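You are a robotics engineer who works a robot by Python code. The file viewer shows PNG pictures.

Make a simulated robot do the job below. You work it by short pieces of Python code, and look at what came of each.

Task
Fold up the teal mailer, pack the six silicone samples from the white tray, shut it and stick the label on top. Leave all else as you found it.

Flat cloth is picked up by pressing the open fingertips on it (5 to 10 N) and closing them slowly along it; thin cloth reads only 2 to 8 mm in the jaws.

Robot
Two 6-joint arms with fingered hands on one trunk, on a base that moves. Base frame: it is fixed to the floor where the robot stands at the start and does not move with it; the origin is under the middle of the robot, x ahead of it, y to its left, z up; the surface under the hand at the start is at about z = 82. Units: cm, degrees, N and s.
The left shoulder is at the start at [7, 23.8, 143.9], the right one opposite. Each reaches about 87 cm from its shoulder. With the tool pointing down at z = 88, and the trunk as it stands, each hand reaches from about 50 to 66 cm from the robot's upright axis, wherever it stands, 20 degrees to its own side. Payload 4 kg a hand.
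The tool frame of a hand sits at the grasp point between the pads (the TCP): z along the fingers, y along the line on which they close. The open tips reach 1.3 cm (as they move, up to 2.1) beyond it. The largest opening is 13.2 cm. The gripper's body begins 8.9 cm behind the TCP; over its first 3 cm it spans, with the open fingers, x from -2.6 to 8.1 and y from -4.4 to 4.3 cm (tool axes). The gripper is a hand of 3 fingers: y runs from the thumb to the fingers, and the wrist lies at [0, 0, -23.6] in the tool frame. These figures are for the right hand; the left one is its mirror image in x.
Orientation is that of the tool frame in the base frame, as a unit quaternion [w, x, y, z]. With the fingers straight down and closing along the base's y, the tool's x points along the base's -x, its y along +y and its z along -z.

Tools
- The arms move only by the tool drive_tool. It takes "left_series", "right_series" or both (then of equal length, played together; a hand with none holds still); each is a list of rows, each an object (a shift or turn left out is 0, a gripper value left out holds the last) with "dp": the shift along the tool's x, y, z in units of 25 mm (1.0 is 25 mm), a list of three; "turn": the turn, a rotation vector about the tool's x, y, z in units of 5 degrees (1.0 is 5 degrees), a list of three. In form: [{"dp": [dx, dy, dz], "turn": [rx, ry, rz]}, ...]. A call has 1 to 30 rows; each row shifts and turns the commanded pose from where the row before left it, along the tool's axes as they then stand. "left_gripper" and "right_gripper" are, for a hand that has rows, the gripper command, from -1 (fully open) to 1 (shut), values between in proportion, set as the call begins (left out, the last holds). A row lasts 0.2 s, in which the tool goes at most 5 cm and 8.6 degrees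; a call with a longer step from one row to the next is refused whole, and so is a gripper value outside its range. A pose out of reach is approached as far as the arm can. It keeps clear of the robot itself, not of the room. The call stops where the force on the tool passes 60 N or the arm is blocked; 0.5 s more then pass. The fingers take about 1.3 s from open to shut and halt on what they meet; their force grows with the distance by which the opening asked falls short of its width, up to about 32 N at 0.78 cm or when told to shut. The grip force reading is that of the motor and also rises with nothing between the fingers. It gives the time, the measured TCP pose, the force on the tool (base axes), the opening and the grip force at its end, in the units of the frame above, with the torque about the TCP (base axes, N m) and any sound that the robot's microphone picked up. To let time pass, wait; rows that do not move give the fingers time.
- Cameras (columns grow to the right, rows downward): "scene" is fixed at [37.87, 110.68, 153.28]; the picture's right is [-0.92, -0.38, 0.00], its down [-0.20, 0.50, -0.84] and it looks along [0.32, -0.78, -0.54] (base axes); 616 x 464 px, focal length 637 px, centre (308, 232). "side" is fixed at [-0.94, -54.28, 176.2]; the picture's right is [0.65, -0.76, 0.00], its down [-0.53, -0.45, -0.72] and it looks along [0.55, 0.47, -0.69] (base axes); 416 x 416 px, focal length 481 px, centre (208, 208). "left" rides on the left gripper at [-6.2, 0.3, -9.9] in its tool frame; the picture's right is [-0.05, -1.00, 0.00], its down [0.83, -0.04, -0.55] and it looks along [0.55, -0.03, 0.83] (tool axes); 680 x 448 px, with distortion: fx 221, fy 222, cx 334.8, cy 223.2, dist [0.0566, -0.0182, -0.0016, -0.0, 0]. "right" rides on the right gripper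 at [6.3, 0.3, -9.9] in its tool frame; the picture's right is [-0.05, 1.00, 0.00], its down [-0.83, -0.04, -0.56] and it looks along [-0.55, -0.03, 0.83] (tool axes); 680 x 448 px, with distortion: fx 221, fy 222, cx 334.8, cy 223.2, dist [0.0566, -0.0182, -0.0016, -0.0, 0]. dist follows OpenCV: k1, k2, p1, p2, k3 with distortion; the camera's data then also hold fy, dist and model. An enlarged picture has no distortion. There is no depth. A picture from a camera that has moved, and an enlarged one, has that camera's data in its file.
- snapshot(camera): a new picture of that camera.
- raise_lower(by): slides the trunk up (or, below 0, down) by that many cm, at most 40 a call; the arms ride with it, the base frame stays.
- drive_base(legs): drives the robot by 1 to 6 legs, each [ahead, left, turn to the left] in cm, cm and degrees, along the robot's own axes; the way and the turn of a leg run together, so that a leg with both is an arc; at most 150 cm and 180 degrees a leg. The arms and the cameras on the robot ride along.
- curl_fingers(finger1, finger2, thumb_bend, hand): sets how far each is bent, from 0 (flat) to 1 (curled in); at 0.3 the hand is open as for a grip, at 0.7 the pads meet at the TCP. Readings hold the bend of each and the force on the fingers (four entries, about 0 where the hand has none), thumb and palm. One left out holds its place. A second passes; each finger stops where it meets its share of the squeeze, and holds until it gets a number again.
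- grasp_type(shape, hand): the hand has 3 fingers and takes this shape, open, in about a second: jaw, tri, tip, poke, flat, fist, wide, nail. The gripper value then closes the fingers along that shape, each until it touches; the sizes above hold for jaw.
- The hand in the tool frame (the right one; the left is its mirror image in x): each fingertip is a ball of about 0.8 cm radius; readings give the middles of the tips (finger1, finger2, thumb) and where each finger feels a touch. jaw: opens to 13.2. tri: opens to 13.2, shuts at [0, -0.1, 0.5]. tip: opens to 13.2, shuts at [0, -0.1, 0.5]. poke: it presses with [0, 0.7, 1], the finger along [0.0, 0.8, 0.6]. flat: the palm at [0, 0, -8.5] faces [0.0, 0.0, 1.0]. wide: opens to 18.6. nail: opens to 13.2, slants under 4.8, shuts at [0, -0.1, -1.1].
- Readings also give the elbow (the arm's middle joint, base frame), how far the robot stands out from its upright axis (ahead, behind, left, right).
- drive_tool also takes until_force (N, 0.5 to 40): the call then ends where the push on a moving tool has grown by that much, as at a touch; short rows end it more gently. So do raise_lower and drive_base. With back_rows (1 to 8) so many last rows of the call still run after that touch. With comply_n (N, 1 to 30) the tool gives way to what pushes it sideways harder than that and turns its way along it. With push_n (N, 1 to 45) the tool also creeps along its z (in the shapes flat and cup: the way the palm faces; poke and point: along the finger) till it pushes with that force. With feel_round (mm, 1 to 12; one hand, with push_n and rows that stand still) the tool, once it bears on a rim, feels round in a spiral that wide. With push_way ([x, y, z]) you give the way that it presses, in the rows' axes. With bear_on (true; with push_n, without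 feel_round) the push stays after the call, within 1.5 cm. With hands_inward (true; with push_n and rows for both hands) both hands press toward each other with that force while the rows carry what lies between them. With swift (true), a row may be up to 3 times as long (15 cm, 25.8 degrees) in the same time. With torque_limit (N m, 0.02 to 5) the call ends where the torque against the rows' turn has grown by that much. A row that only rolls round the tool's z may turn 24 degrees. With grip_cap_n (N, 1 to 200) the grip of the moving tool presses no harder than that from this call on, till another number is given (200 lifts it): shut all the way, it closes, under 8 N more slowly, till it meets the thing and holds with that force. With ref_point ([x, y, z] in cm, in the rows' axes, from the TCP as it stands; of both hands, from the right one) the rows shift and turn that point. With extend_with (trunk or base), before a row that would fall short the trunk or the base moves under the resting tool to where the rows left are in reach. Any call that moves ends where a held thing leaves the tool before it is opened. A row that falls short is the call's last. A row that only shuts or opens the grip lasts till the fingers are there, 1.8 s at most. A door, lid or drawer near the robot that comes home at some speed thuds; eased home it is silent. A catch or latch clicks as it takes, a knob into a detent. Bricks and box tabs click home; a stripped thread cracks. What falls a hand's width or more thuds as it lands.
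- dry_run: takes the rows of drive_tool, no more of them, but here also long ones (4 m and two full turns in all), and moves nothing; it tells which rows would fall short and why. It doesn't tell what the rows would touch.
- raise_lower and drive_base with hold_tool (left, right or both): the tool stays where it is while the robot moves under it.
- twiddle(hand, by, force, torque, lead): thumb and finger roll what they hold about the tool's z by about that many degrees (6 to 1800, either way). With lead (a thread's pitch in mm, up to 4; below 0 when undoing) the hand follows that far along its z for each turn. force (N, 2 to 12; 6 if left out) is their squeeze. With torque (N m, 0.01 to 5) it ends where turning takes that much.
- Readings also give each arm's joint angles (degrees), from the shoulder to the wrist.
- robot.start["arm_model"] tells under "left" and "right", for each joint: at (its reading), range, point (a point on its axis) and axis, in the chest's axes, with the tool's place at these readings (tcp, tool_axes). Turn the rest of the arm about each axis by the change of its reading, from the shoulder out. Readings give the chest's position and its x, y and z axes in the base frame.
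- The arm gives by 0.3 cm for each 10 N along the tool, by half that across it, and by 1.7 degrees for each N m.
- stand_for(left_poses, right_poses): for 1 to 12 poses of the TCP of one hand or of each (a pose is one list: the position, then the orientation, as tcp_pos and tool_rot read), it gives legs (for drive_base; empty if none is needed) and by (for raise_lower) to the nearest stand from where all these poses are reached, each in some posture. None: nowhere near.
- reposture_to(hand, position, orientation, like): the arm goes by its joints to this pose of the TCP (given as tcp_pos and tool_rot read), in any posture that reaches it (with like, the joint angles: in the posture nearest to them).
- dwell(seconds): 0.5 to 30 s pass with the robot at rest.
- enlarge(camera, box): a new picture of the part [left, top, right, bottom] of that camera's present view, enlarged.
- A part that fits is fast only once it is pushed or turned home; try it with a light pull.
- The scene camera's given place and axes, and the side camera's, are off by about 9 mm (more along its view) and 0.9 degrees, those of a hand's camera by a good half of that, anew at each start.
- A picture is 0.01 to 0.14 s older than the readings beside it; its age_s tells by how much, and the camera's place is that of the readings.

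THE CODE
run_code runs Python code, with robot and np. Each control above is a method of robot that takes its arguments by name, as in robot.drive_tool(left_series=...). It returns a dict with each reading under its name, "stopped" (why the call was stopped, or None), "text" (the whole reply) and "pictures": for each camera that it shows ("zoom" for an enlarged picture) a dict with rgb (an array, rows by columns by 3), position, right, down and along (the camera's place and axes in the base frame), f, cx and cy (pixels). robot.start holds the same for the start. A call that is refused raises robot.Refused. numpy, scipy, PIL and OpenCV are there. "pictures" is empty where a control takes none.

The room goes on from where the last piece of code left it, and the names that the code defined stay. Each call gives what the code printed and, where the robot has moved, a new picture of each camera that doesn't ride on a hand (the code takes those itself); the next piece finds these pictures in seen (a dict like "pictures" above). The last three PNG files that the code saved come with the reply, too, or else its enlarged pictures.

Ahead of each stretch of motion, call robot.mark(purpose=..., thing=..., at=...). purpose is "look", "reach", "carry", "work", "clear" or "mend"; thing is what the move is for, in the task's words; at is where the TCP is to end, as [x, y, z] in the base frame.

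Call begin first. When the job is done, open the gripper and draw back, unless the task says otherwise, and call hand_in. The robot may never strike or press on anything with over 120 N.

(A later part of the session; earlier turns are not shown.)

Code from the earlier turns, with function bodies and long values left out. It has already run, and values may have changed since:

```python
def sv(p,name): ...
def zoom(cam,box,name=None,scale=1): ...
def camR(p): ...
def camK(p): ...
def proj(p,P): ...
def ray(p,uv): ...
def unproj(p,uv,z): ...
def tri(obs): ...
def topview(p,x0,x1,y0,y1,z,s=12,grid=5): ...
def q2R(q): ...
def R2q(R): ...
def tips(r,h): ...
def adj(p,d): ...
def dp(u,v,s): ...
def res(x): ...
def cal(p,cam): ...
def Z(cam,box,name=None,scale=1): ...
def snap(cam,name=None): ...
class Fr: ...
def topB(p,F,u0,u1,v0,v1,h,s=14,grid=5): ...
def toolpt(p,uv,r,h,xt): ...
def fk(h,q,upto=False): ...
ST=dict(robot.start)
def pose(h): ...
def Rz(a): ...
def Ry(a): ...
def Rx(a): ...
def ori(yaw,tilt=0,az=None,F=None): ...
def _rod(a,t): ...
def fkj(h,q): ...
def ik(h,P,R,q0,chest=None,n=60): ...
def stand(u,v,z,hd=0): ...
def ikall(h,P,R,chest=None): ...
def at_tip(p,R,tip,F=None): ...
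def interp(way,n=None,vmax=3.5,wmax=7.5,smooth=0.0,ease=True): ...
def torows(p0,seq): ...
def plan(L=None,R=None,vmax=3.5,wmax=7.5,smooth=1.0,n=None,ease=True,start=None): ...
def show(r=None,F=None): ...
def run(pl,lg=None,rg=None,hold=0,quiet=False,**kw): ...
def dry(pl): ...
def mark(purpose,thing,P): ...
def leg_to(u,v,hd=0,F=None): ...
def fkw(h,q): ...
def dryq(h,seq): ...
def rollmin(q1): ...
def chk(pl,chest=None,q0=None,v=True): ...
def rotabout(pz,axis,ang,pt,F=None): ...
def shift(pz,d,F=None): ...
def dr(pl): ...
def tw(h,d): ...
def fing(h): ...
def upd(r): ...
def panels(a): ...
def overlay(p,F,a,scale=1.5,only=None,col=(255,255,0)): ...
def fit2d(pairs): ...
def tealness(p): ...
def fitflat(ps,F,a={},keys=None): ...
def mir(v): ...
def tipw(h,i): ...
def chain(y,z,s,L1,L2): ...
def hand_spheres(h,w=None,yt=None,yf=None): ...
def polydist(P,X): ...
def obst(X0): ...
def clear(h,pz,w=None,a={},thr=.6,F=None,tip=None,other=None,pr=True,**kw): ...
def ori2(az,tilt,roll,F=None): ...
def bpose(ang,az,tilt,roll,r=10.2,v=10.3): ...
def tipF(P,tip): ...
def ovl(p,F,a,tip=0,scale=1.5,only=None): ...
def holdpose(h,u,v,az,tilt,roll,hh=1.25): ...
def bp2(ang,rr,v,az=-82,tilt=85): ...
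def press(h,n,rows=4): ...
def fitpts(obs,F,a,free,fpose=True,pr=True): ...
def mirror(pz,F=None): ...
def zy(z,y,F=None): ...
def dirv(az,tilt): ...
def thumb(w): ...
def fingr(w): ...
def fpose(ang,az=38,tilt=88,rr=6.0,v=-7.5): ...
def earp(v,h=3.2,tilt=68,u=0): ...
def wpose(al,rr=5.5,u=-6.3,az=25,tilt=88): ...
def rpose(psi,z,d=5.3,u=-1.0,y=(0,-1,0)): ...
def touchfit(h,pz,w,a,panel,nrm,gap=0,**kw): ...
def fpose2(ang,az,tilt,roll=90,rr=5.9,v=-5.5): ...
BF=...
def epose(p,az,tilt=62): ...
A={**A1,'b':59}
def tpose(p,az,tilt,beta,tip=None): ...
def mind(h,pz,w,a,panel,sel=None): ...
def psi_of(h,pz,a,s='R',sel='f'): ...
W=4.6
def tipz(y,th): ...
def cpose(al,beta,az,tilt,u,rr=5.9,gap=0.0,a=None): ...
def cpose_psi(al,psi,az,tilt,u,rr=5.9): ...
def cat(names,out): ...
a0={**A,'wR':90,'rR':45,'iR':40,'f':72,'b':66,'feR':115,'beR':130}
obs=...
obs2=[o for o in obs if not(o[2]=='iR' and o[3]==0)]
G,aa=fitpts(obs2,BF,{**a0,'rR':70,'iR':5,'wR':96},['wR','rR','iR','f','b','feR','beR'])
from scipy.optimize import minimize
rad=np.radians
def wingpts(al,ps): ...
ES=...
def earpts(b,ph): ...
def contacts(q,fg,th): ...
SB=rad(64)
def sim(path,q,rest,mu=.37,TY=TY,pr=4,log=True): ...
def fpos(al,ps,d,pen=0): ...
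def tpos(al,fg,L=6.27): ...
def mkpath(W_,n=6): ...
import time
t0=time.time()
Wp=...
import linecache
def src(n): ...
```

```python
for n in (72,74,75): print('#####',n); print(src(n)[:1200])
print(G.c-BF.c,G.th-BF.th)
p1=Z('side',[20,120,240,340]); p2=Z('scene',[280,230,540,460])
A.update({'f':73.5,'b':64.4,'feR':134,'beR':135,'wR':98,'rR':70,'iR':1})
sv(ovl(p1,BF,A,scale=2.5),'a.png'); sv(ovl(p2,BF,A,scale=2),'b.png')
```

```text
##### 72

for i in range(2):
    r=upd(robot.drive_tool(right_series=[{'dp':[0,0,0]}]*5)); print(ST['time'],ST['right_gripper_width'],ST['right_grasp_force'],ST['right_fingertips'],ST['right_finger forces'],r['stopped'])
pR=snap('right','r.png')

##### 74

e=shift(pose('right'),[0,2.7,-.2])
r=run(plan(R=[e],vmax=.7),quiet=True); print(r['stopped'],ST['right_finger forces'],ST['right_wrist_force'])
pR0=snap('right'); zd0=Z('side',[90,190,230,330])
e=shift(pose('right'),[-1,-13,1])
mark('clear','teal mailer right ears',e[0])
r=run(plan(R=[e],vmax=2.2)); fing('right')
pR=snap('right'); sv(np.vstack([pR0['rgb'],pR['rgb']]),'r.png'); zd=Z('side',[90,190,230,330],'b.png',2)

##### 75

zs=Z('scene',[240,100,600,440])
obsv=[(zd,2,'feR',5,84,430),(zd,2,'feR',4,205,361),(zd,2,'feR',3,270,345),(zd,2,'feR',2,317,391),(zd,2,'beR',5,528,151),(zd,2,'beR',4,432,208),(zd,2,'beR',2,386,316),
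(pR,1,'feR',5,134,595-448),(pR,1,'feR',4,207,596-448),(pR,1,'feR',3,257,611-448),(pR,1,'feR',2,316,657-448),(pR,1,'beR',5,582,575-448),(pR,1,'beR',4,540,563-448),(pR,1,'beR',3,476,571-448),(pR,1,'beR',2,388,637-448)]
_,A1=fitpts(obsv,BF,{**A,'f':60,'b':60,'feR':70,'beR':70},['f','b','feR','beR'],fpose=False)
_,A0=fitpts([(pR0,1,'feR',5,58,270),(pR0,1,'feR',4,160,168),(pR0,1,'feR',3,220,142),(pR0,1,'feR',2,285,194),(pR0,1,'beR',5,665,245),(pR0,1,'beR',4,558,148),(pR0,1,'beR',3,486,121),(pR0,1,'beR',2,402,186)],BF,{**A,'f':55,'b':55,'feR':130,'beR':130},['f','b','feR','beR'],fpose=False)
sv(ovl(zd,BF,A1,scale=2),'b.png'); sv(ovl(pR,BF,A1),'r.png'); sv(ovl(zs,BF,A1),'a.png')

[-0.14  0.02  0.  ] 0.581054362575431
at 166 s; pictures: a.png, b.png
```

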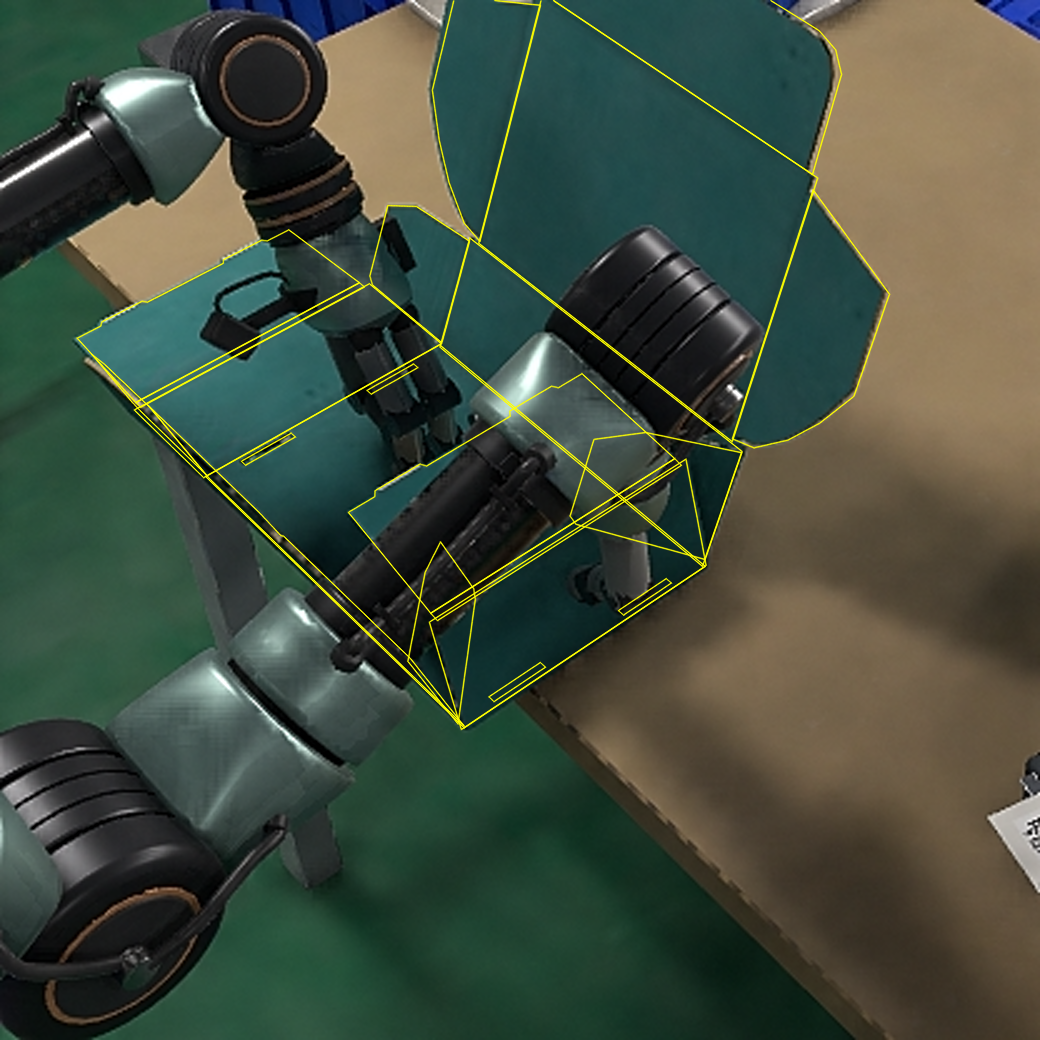

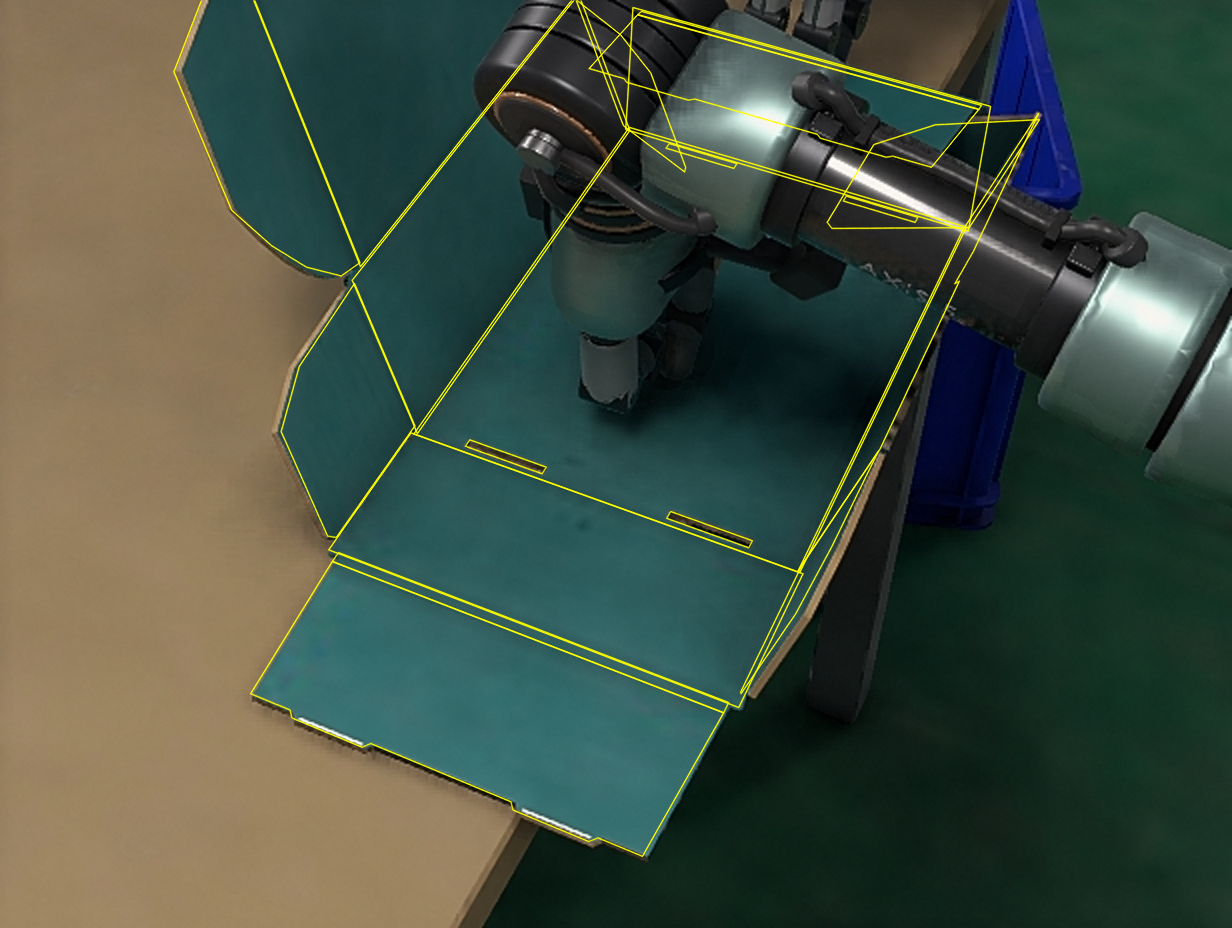

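```python
M_=mirror
E0=M_(epose([-11.3,-23,3.2],78,58)); E1=M_(epose([-11.3,-18.4,3.2],78,58)); E2=M_(epose([-8.4,-18.4,3.1],78,58)); E3=M_(epose([-8.4,-18.2,3.1],88,58)); E4=M_(epose([-9.9,-15.5,3.2],90,60)); E5=M_(epose([-10.1,-11.6,3.5],90,60))
TW=np.array([[-1.2,10.2,-1.2],[1.2,10.2,-1.2],[0,-10.14,-1.48]])
def earmin(h,pz,w,a,n):
    for e in range(0,136,2):
        if mind(h,pz,w,{**a,n:e},n)>0: return e
    return 999
for e in(E0,E1,E2,E3,E4,E5):
    print(BF.l(e[0]+TW@e[1].T).round(1).tolist(),[earmin('left',e,18.6,{**A,'f':80,'b':78},n) for n in('feL','beL')],end=''); clear('left',e,18.6,A,thr=1.2)
E6=shift(E5,[0,.5,.3]); a_={**A,'f':90,'b':90}
print([earmin('left',E6,16.5,a_,n) for n in('feL','beL')],BF.l(E6[0]+np.array([[-1.2,9.05,-.37],[1.2,9.05,-.37],[0,-9.12,-.55]])@E6[1].T).round(1).tolist()); clear('left',E6,16.5,{**a_,'feL':50,'beL':50},thr=2)
pl=plan(L=[shift(pose('left'),[0,6,6]),(BF.w([-1,17,8.5]),M_((BF.c,ori2(84,45,45)))[1]),shift(E0,[0,1.5,1]),E0],smooth=1.5,vmax=3.2); q=chk(pl); dr(pl)
for i,pz in enumerate(pl['left']):
    for w in {min(18.6,(i+1)*3.0),min(18.6,i*1.2)}:
        o=clear('left',pz,w,A,pr=False,thr=1.0)
        if o: print(i,w,o)
chk(plan(L=[E1,E2,E3,E4,E5],start={'left':E0},smooth=.5,vmax=1.6,wmax=3.5),q0=q)
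```

```text
[[8.8, 26.4, 4.1], [8.5, 27.6, 2.0], [-11.3, 23.0, 3.2]] [0, 0]    {'iL': ('f2tip', 1.1)}
[[8.8, 21.8, 4.1], [8.5, 23.0, 2.0], [-11.3, 18.4, 3.2]] [0, 0]    {'feL': ('th2', 0.2), 'beL': ('f1tip', 1.1), 'iL': ('f2tip', 1.0)}
[[11.7, 21.8, 4.0], [11.4, 23.0, 1.9], [-8.4, 18.4, 3.1]] [14, 0]    {'feL': ('thtip', -0.5), 'table': ('f2tip', 1.1)}
[[12.0, 18.0, 4.0], [11.9, 19.3, 1.9], [-8.4, 18.2, 3.1]] [18, 8]    {'feL': ('thtip', -0.5), 'beL': ('f13', -0.9), 'table': ('f2tip', 1.1)}
[[10.4, 14.7, 4.1], [10.4, 15.9, 2.0], [-9.9, 15.5, 3.2]] [32, 36]    {'feL': ('th3', -1.1), 'beL': ('f13', -0.8)}
[[10.2, 10.8, 4.4], [10.2, 12.0, 2.3], [-10.1, 11.6, 3.5]] [56, 999]    {'f': ('th3', -0.4), 'b': ('f1tip', -0.8), 'feL': ('th3', -1.0), 'beL': ('f23', -0.9)}
[999, 999] [[9.1, 10.5, 4.3], [9.1, 11.7, 2.2], [-9.1, 11.3, 3.3]]
    {'base': ('f2tip', 1.3), 'f': ('th3', -0.3), 'b': ('f13', -1.0), 'lid': ('f12', 1.5), 'feL': ('th3', -0.3), 'beL': ('f13', -1.0), 'dfL': ('f12', 1.4), 'wL': ('f2tip', 1.4), 'table': ('f2tip', 1.4)}
left rows 19 bad [] rollmargin 2.5 maxstep 7 end [ 18.  25.  67.  82. -85.  -1.] min [  18.  -10.   67.   19. -107.  -82.] max [ 29.  26.  84.  82. -85.  -1.]
dry {}
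0 0.0 {'base': ('thtip', 0.6), 'table': ('thtip', 0.9)}
0 3.0 {'base': ('thtip', -0.1), 'table': ('thtip', 0.2)}
11 13.2 {'feL': ('thtip', 1.0)}
12 14.399999999999999 {'feL': ('thtip', 0.6)}
left rows 14 bad [] rollmargin 20.2 maxstep 5 end [ 26.   9.  61.  68. -91.  -4.] min [ 16.   9.  53.  68. -92.  -8.] max [ 30.  24.  71.  81. -84.   3.]
at 166 s; pictures: scene, side
```

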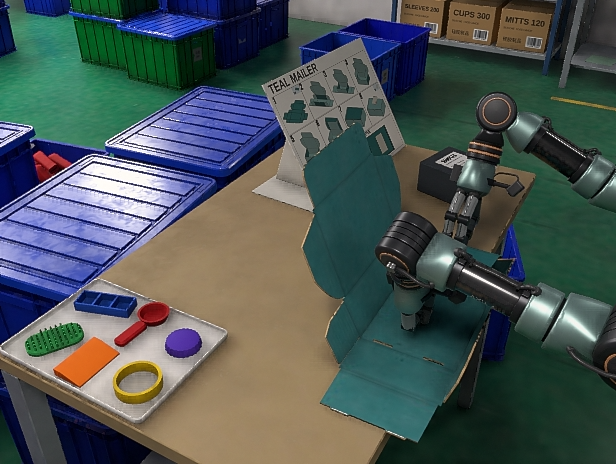

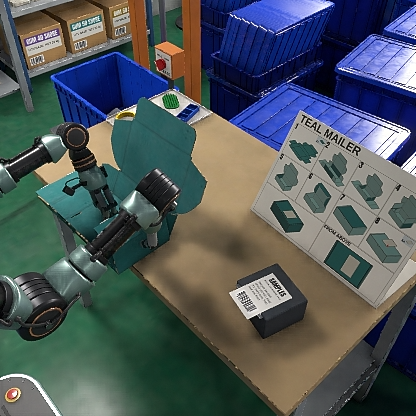

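```python
E0=M_(epose([-11.5,-22.5,3.3],78,58)); E1=M_(epose([-11.5,-18.4,3.3],78,58)); E2=M_(epose([-8.6,-18.4,3.2],78,58)); E3=M_(epose([-8.8,-18.0,3.3],87,58)); E4=M_(epose([-9.9,-15.6,4.0],90,58))
pl=plan(L=[shift(pose('left'),[0,4,6]),(BF.w([-.5,17.5,10]),M_((BF.c,ori2(84,45,45)))[1]),shift(E0,[0,2,1.5]),E0],smooth=1.5,vmax=3.2); q=chk(pl)
for i,pz in enumerate(pl['left']):
    for w in {min(18.6,max(0,i-1)*3.0),min(18.6,max(0,i-2)*1.5)}:
        o=clear('left',pz,w,A,pr=False,thr=1.0)
        if o: print(i,w,o)
mark('mend','teal mailer: hold front and back walls upright',E4[0])
run({'left':pl['left'][:2]},quiet=True)
r=run({'left':pl['left'][2:]},lg=-1); fing('left')
pL=snap('left'); sv(ovl(pL,BF,A),'l.png'); p2=Z('scene',[280,230,540,460]); sv(ovl(p2,BF,A,scale=2),'b.png')
```

```text
left rows 19 bad [] rollmargin 2.1 maxstep 7 end [ 17.  25.  68.  82. -85.  -0.] min [  17.  -10.   68.   19. -107.  -82.] max [ 30.  27.  85.  83. -85.  -0.]
0 0.0 {'base': ('thtip', 0.8)}
stopped: None | ['time: 171.8', "left joints allow a turn about the tool's z of: [170.0, -170.0]"]
left tcp [-1.32 23.15  2.64] z [ 0.18 -0.83 -0.53] y [0.98 0.21 0.01] F [ 0.48 -0.75  0.3 ] w 18.59 gf 0.0 ff [0.1, 0.0, 0.1, 0.1, 0.0, 0.0]
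    tips [[8.54, 25.8, 4.43], [8.27, 27.01, 2.39], [-11.61, 22.26, 3.42]] q [15.0, 26.0, 72.0, 82.0, -84.0, 2.0]
right tcp [ -0.25 -10.63   8.22] z [ 0.02  0.46 -0.89] y [0.06 0.88 0.46] F [1.3  0.04 6.5 ] w 4.58 gf 0.2 ff [2.2, 4.9, 0.1, 0.1, 0.0, 0.1]
    tips [[-1.34, -7.55, 9.23], [1.19, -7.69, 9.26], [-0.39, -13.34, 6.41]] q [28.0, -4.0, 86.0, 26.0, -110.0, -76.0]
left bend [0.02, 0.02, 0.0] tips [[-1.21, 10.21, -1.34], [1.18, 10.19, -1.3], [-0.01, -10.24, -1.56]] touch None T [-0.03  0.02 -0.01]
at 172 s; pictures: scene, side, l.png, b.png
```

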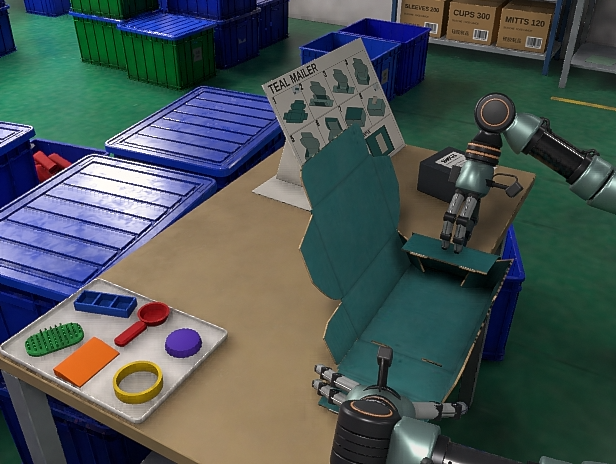

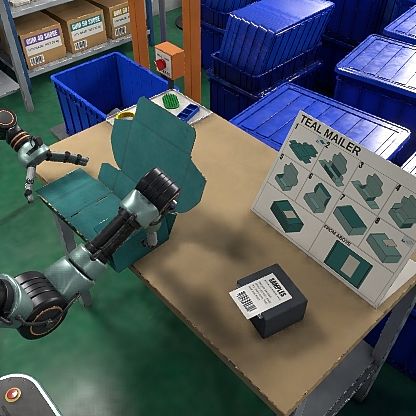

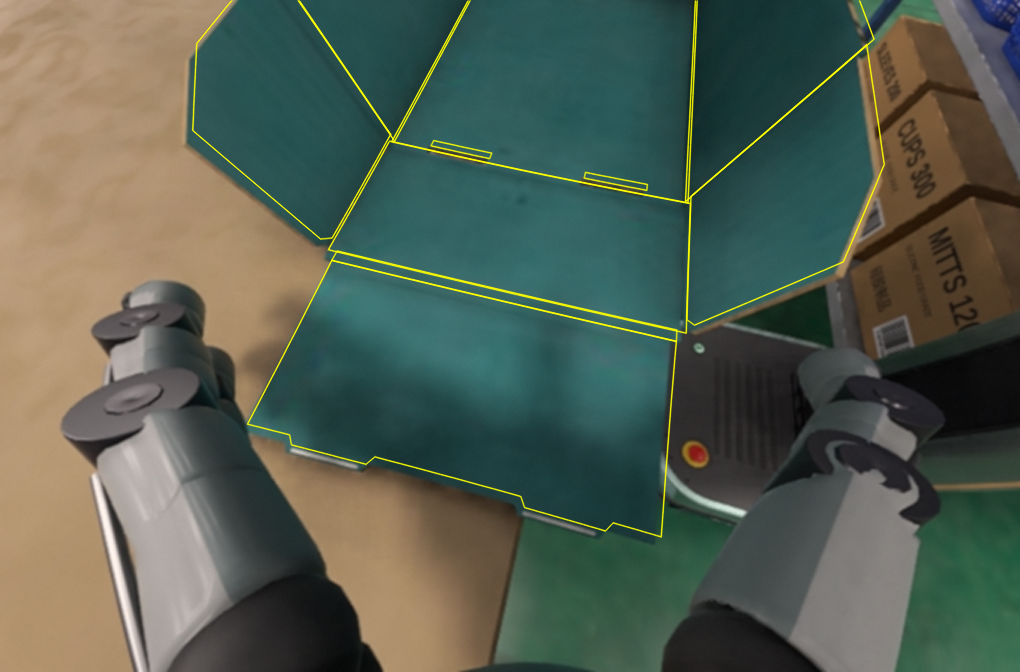

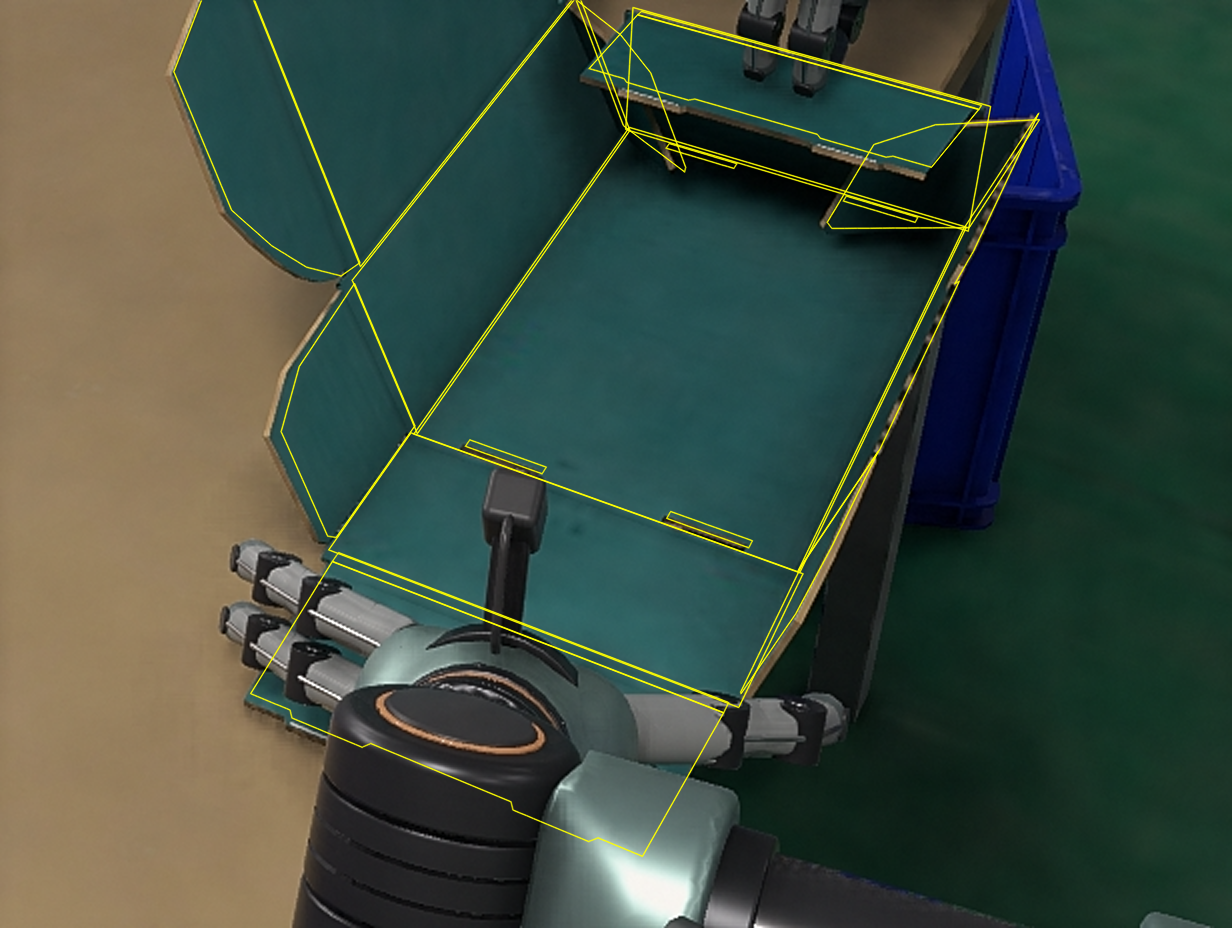

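```python
BF=Fr(BF.w([.05,.3,0]),BF.th)
E1=M_(epose([-11.4,-18.2,3.3],78,58)); E2=M_(epose([-8.3,-18.2,3.2],78,58)); E3=M_(epose([-8.5,-17.8,3.3],87,58)); E4=M_(epose([-9.8,-15.8,4.0],90,58))
pl=plan(L=[E1,E2,E3,E4],smooth=.5,vmax=1.5,wmax=3.5); chk(pl)
r=run(pl); fing('left')
pL=snap('left'); sv(ovl(pL,BF,A),'l.png'); p2=Z('scene',[280,230,540,460]); sv(ovl(p2,BF,A,scale=2),'b.png')
```

```text
left rows 11 bad [] rollmargin 24.9 maxstep 4 end [ 27.  13.  61.  70. -93.  -4.] min [ 15.  13.  57.  70. -93.  -5.] max [ 28.  24.  73.  81. -84.   4.]
stopped: None | ['time: 174.5', "left joints allow a turn about the tool's z of: [160.0, -170.0]"]
left tcp [ 0.39 14.63  3.14] z [-0.01 -0.85 -0.53] y [ 1.   -0.01 -0.01] F [ 0.92  3.72 -1.9 ] w 18.47 gf 0.0 ff [1.3, 0.1, 0.1, 0.1, 2.6, 0.1]
    tips [[10.44, 15.0, 4.69], [10.6, 16.27, 2.77], [-9.83, 16.04, 4.02]] q [26.0, 14.0, 62.0, 70.0, -94.0, -4.0]
right tcp [ -0.33 -11.05   8.15] z [ 0.02  0.46 -0.89] y [0.06 0.89 0.46] F [-1.79 -3.1   8.9 ] w 4.53 gf 0.0 ff [0.0, 8.7, 0.0, 0.0, 0.0, 0.0]
    tips [[-1.42, -7.98, 9.15], [0.99, -8.33, 8.88], [-0.46, -13.77, 6.34]] q [28.0, -4.0, 86.0, 26.0, -110.0, -76.0]
left bend [0.04, 0.02, 0.0] tips [[-1.12, 10.04, -1.23], [1.18, 10.19, -1.3], [-0.01, -10.24, -1.56]] touch [[-1.66, 6.55, -5.1], None, [-0.53, -6.58, -5.03]] T [-0.18 -0.01 -0.1 ]
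at 174 s; pictures: scene, side, l.png, b.png
```

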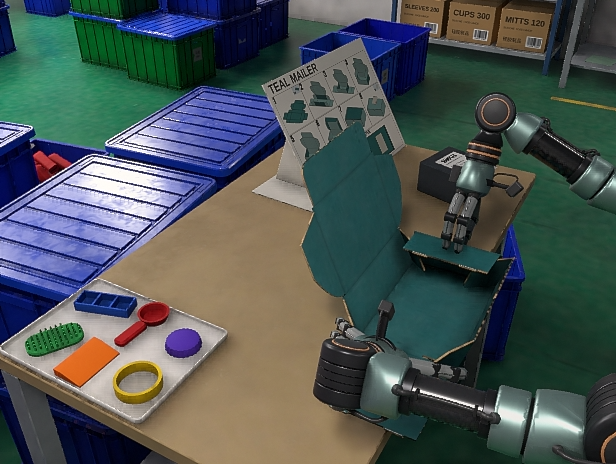

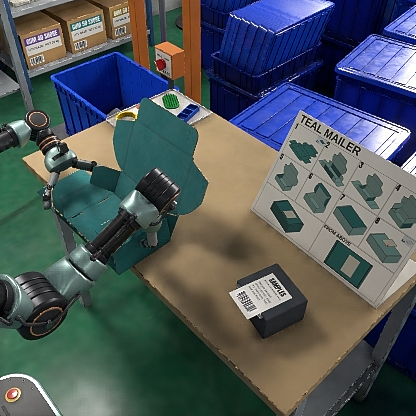

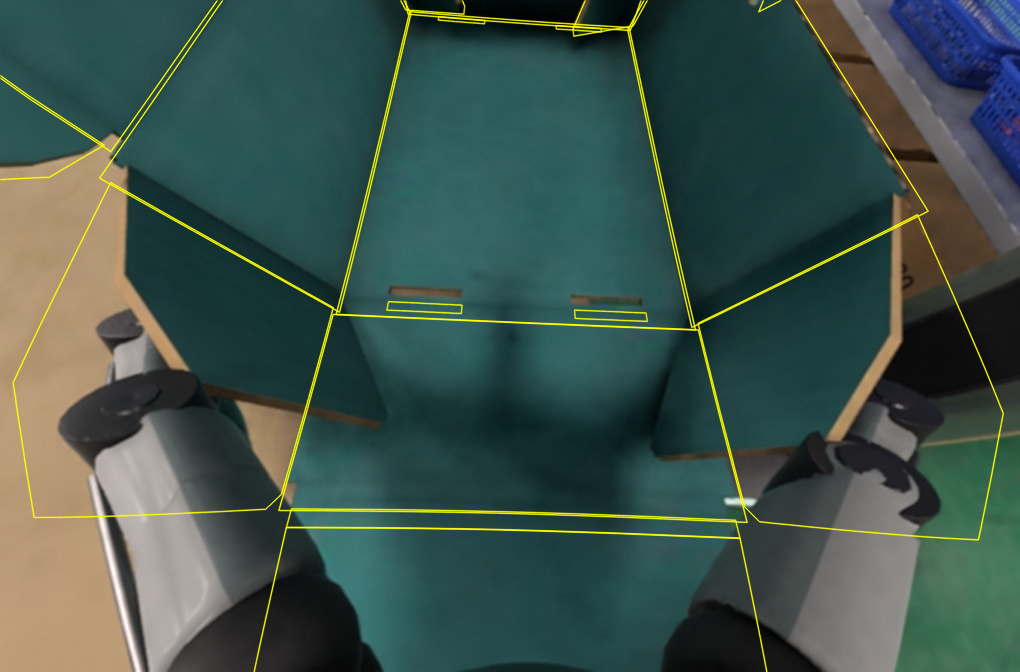

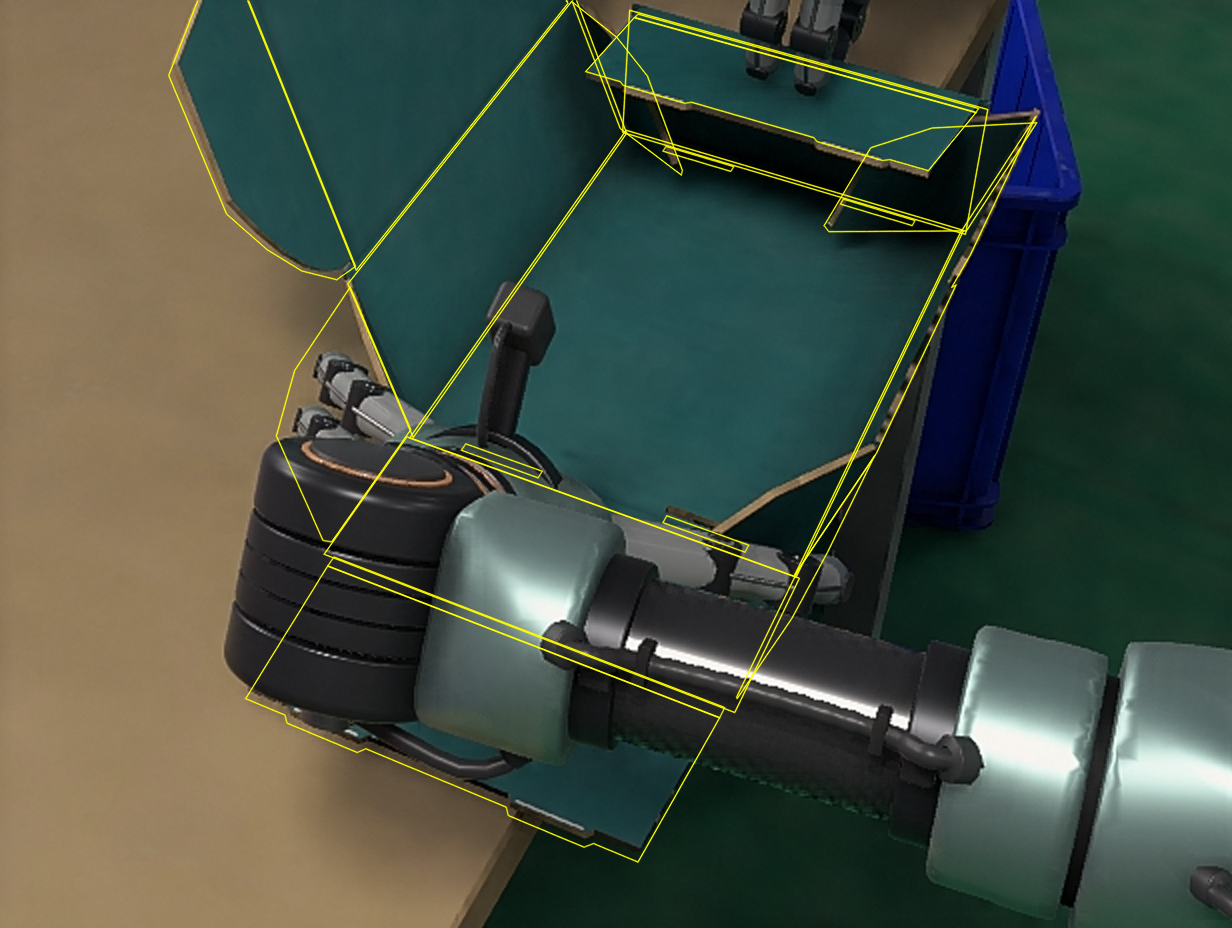

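```python
G,aa=fitpts([(pL,1.5,'s1L',1,390,287),(pL,1.5,'s1L',0,462,289),(pL,1.5,'s2L',0,572,295),(pL,1.5,'s2L',1,641,298),(pL,1.5,'b',2,118,162),(pL,1.5,'f',5,902,192),(pL,1.5,'feL',4,897,340),(pL,1.5,'beL',4,123,275),(pL,1.5,'feL',2,662,458),(pL,1.5,'beL',2,380,426),
 (p2,2,'iL',1,640,848),(p2,2,'iR',1,927,174),(p2,2,'iR',10,588,73),(p2,2,'f',1,1037,113)],BF,{**A,'feL':35,'beL':35},['f','b','feL','beL','wR','rR'])
BF,A=G,aa
pz,b=cpose_psi(87,80,87,33,-.3); print(b,BF.l(pz[0]+np.array([[1.2,3.1,.53],[-1.2,3.1,.53],thumb(W)])@pz[1].T).round(1).tolist()); show()
pl=plan(R=[pz],vmax=.7); chk(pl)
mark('mend','teal mailer: right side wall',pz[0])
r=run(pl,quiet=True); print(ST['right_finger forces'],ST['left_finger forces'])
pa=Z('scene',[280,230,540,460])
e=shift(pose('left'),[-.2,.2,1.1])
mark('mend','teal mailer: hold front and back walls upright',e[0])
r=run(plan(L=[e],n=5),lg=-.42,hold=3); fing('left')
pL=snap('left'); sv(ovl(pL,BF,A),'l.png'); p2=Z('scene',[280,230,540,460],'b.png',2); sv(pa,'a.png')
```

```text
centre [-15.54  -1.  ] dth 0.71 {'f': 75.3, 'b': 63.7, 'feL': 26.6, 'beL': 35.5, 'wR': 103.8, 'rR': 64.3} res [-0. -2. -0.  0.  0.  0.  1.  1. -6. -8.  5. -4. -0. -0. -0.  0. -1.  6.  3.  2.  0. -4.  2. -0. -1.  0.  1. -7.]
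82.17578125 [[-1.1, -8.2, 9.3], [1.3, -8.4, 9.2], [-0.3, -13.6, 6.0]]
left tcp [ 0.31 15.44  3.14] z [-0.   -0.85 -0.53] y [ 1.   -0.   -0.01] F [ 0.89  3.72 -1.9 ] w 18.47 gf 0.0 ff [1.3, 0.1, 0.1, 0.1, 2.6, 0.1]
    tips [[10.36, 15.89, 4.69], [10.5, 17.16, 2.77], [-9.92, 16.76, 4.02]] q [26.0, 14.0, 62.0, 70.0, -94.0, -4.0]
right tcp [ -0.21 -10.25   8.15] z [ 0.02  0.46 -0.89] y [0.05 0.89 0.46] F [-1.76 -3.12  8.9 ] w 4.53 gf 0.0 ff [0.0, 8.7, 0.0, 0.0, 0.0, 0.0]
    tips [[-1.32, -7.18, 9.15], [1.1, -7.52, 8.88], [-0.32, -12.97, 6.34]] q [28.0, -4.0, 86.0, 26.0, -110.0, -76.0]
right rows 2 bad [] rollmargin 10.5 maxstep 5 end [  27.    1.   84.   35. -107.  -75.] min [  27.   -1.   84.   31. -109.  -75.] max [  28.    1.   85.   35. -107.  -75.]
[3.2, 0.1, 0.0, 0.1, 0.1, 0.0] [0.6, 0.0, 0.0, 0.1, 0.7, 0.0]
stopped: None | ['time: 177.5', "left joints allow a turn about the tool's z of: [170.0, -170.0]"]
left tcp [-0.01 15.57  4.26] z [ 0.   -0.85 -0.53] y [ 1.    0.   -0.01] F [-0.04  1.2  -0.5 ] w 14.91 gf 6.1 ff [0.4, 1.0, 0.1, 0.1, 2.0, 0.0]
    tips [[9.2, 15.63, 5.61], [7.61, 15.81, 2.96], [-7.64, 15.31, 4.11]] q [25.0, 14.0, 65.0, 71.0, -95.0, -2.0]
right tcp [ -0.08 -11.02   7.8 ] z [ 0.02  0.54 -0.84] y [0.06 0.84 0.54] F [0.07 0.31 2.6 ] w 4.54 gf 0.1 ff [1.5, 1.5, 0.0, 0.0, 0.1, 0.0]
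    tips [[-1.05, -8.17, 8.97], [1.32, -8.24, 9.05], [-0.21, -13.55, 5.75]] q [27.0, 0.0, 86.0, 35.0, -107.0, -75.0]
left bend [0.13, 0.29, 0.22] tips [[-1.18, 9.2, -0.76], [1.17, 7.63, 0.49], [0.05, -7.63, 0.3]] touch [[-1.57, 8.74, -0.4], [0.66, 7.11, 0.57], [-0.39, -7.01, 0.74]] T [-0.01  0.03 -0.07]
at 178 s; pictures: scene, side, l.png, b.png, a.png
```

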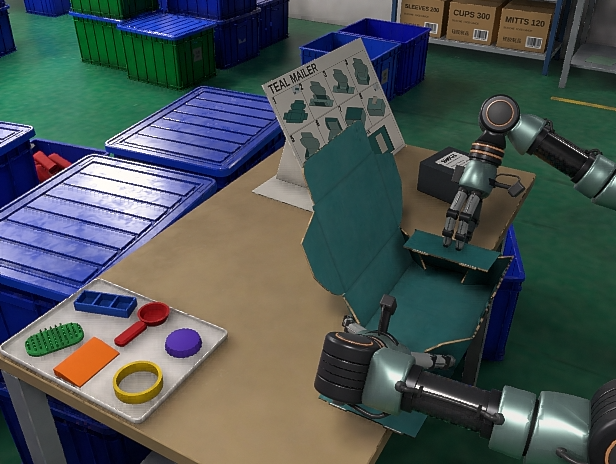

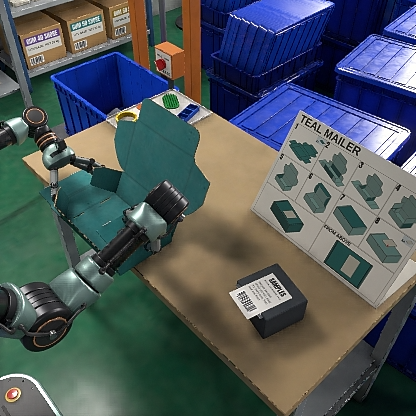

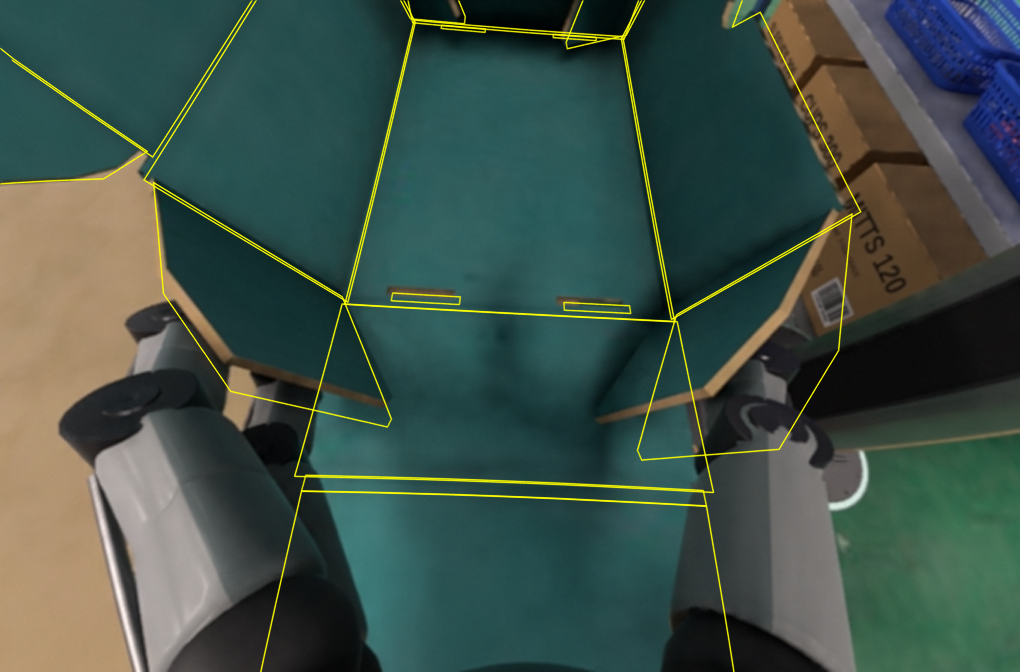

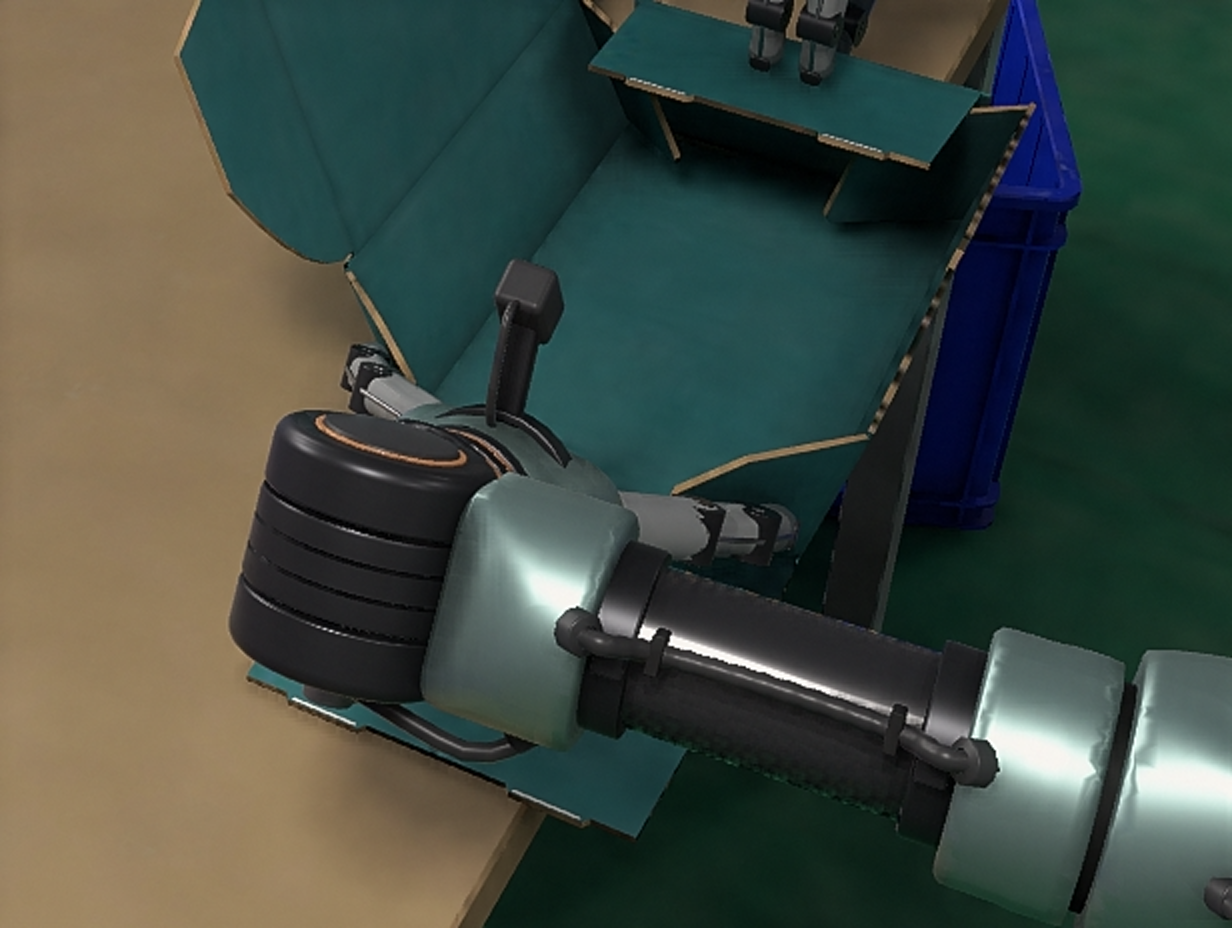

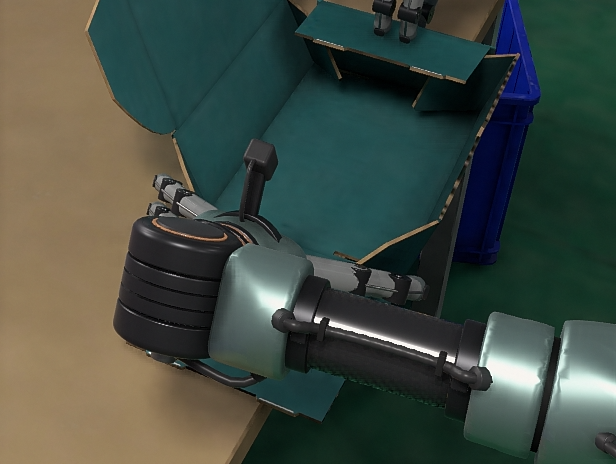

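```python
BF=Fr(BF.w([.05,-.3,0]),BF.th)
pz,b=cpose_psi(78,74,84,44,-.3); pz=shift(pz,[0,0,.3]); print(b,BF.l(pz[0]+np.array([[1.2,3.1,.53],[-1.2,3.1,.53],thumb(W)])@pz[1].T).round(1).tolist())
clear('right',pz,W,{**A,'wR':78,'rR':74,'b':88},thr=2)
pl=plan(R=[pz],vmax=.8,wmax=4); chk(pl)
mark('mend','teal mailer: right side wall',pz[0])
r=run(pl,hold=1); fing('left')
pL=snap('left','l.png'); p2=Z('scene',[280,230,540,460],'b.png',2); p3=snap('right','r.png')
```

```text
73.17578125 [[-0.6, -9.8, 10.3], [1.8, -10.2, 10.2], [-0.3, -14.5, 6.0]]
    {'wR': ('thtip', -0.1), 'rR': ('thtip', 0.6), 'iR': ('f1tip', -0.3)}
right rows 5 bad [] rollmargin 13.3 maxstep 5 end [  25.    8.   83.   53. -100.  -71.] min [  25.    2.   83.   37. -106.  -74.] max [  27.    8.   84.   53. -100.  -71.]
stopped: None | ['time: 179.8', "right joints allow a turn about the tool's z of: [240.0, -100.0]"]
left tcp [-0.03 15.81  4.22] z [-0.   -0.85 -0.53] y [ 1.    0.   -0.01] F [-0.29  1.68 -1.2 ] w 13.7 gf 5.1 ff [0.5, 0.9, 0.1, 0.0, 1.6, 0.0]
    tips [[8.41, 15.42, 5.31], [6.91, 15.89, 2.76], [-7.1, 15.26, 3.87]] q [25.0, 14.0, 66.0, 71.0, -95.0, -1.0]
right tcp [ -0.04 -12.55   8.42] z [ 0.07  0.69 -0.72] y [0.14 0.71 0.69] F [-1.34 -1.46  2.2 ] w 4.54 gf 0.0 ff [1.6, 0.1, 0.1, 0.0, 0.0, 0.0]
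    tips [[-0.74, -9.72, 10.18], [1.62, -10.2, 10.16], [-0.42, -14.61, 5.92]] q [24.0, 8.0, 84.0, 52.0, -100.0, -70.0]
left bend [0.21, 0.33, 0.31] tips [[-1.19, 8.43, -0.25], [1.23, 6.95, 0.71], [0.04, -7.07, 0.66]] touch [[-1.6, 8.01, 0.15], [0.69, 6.34, 1.0], [-0.38, -6.54, 0.91]] T [-0.02 -0.04 -0.01]
at 180 s; pictures: scene, side, l.png, b.png, r.png
```

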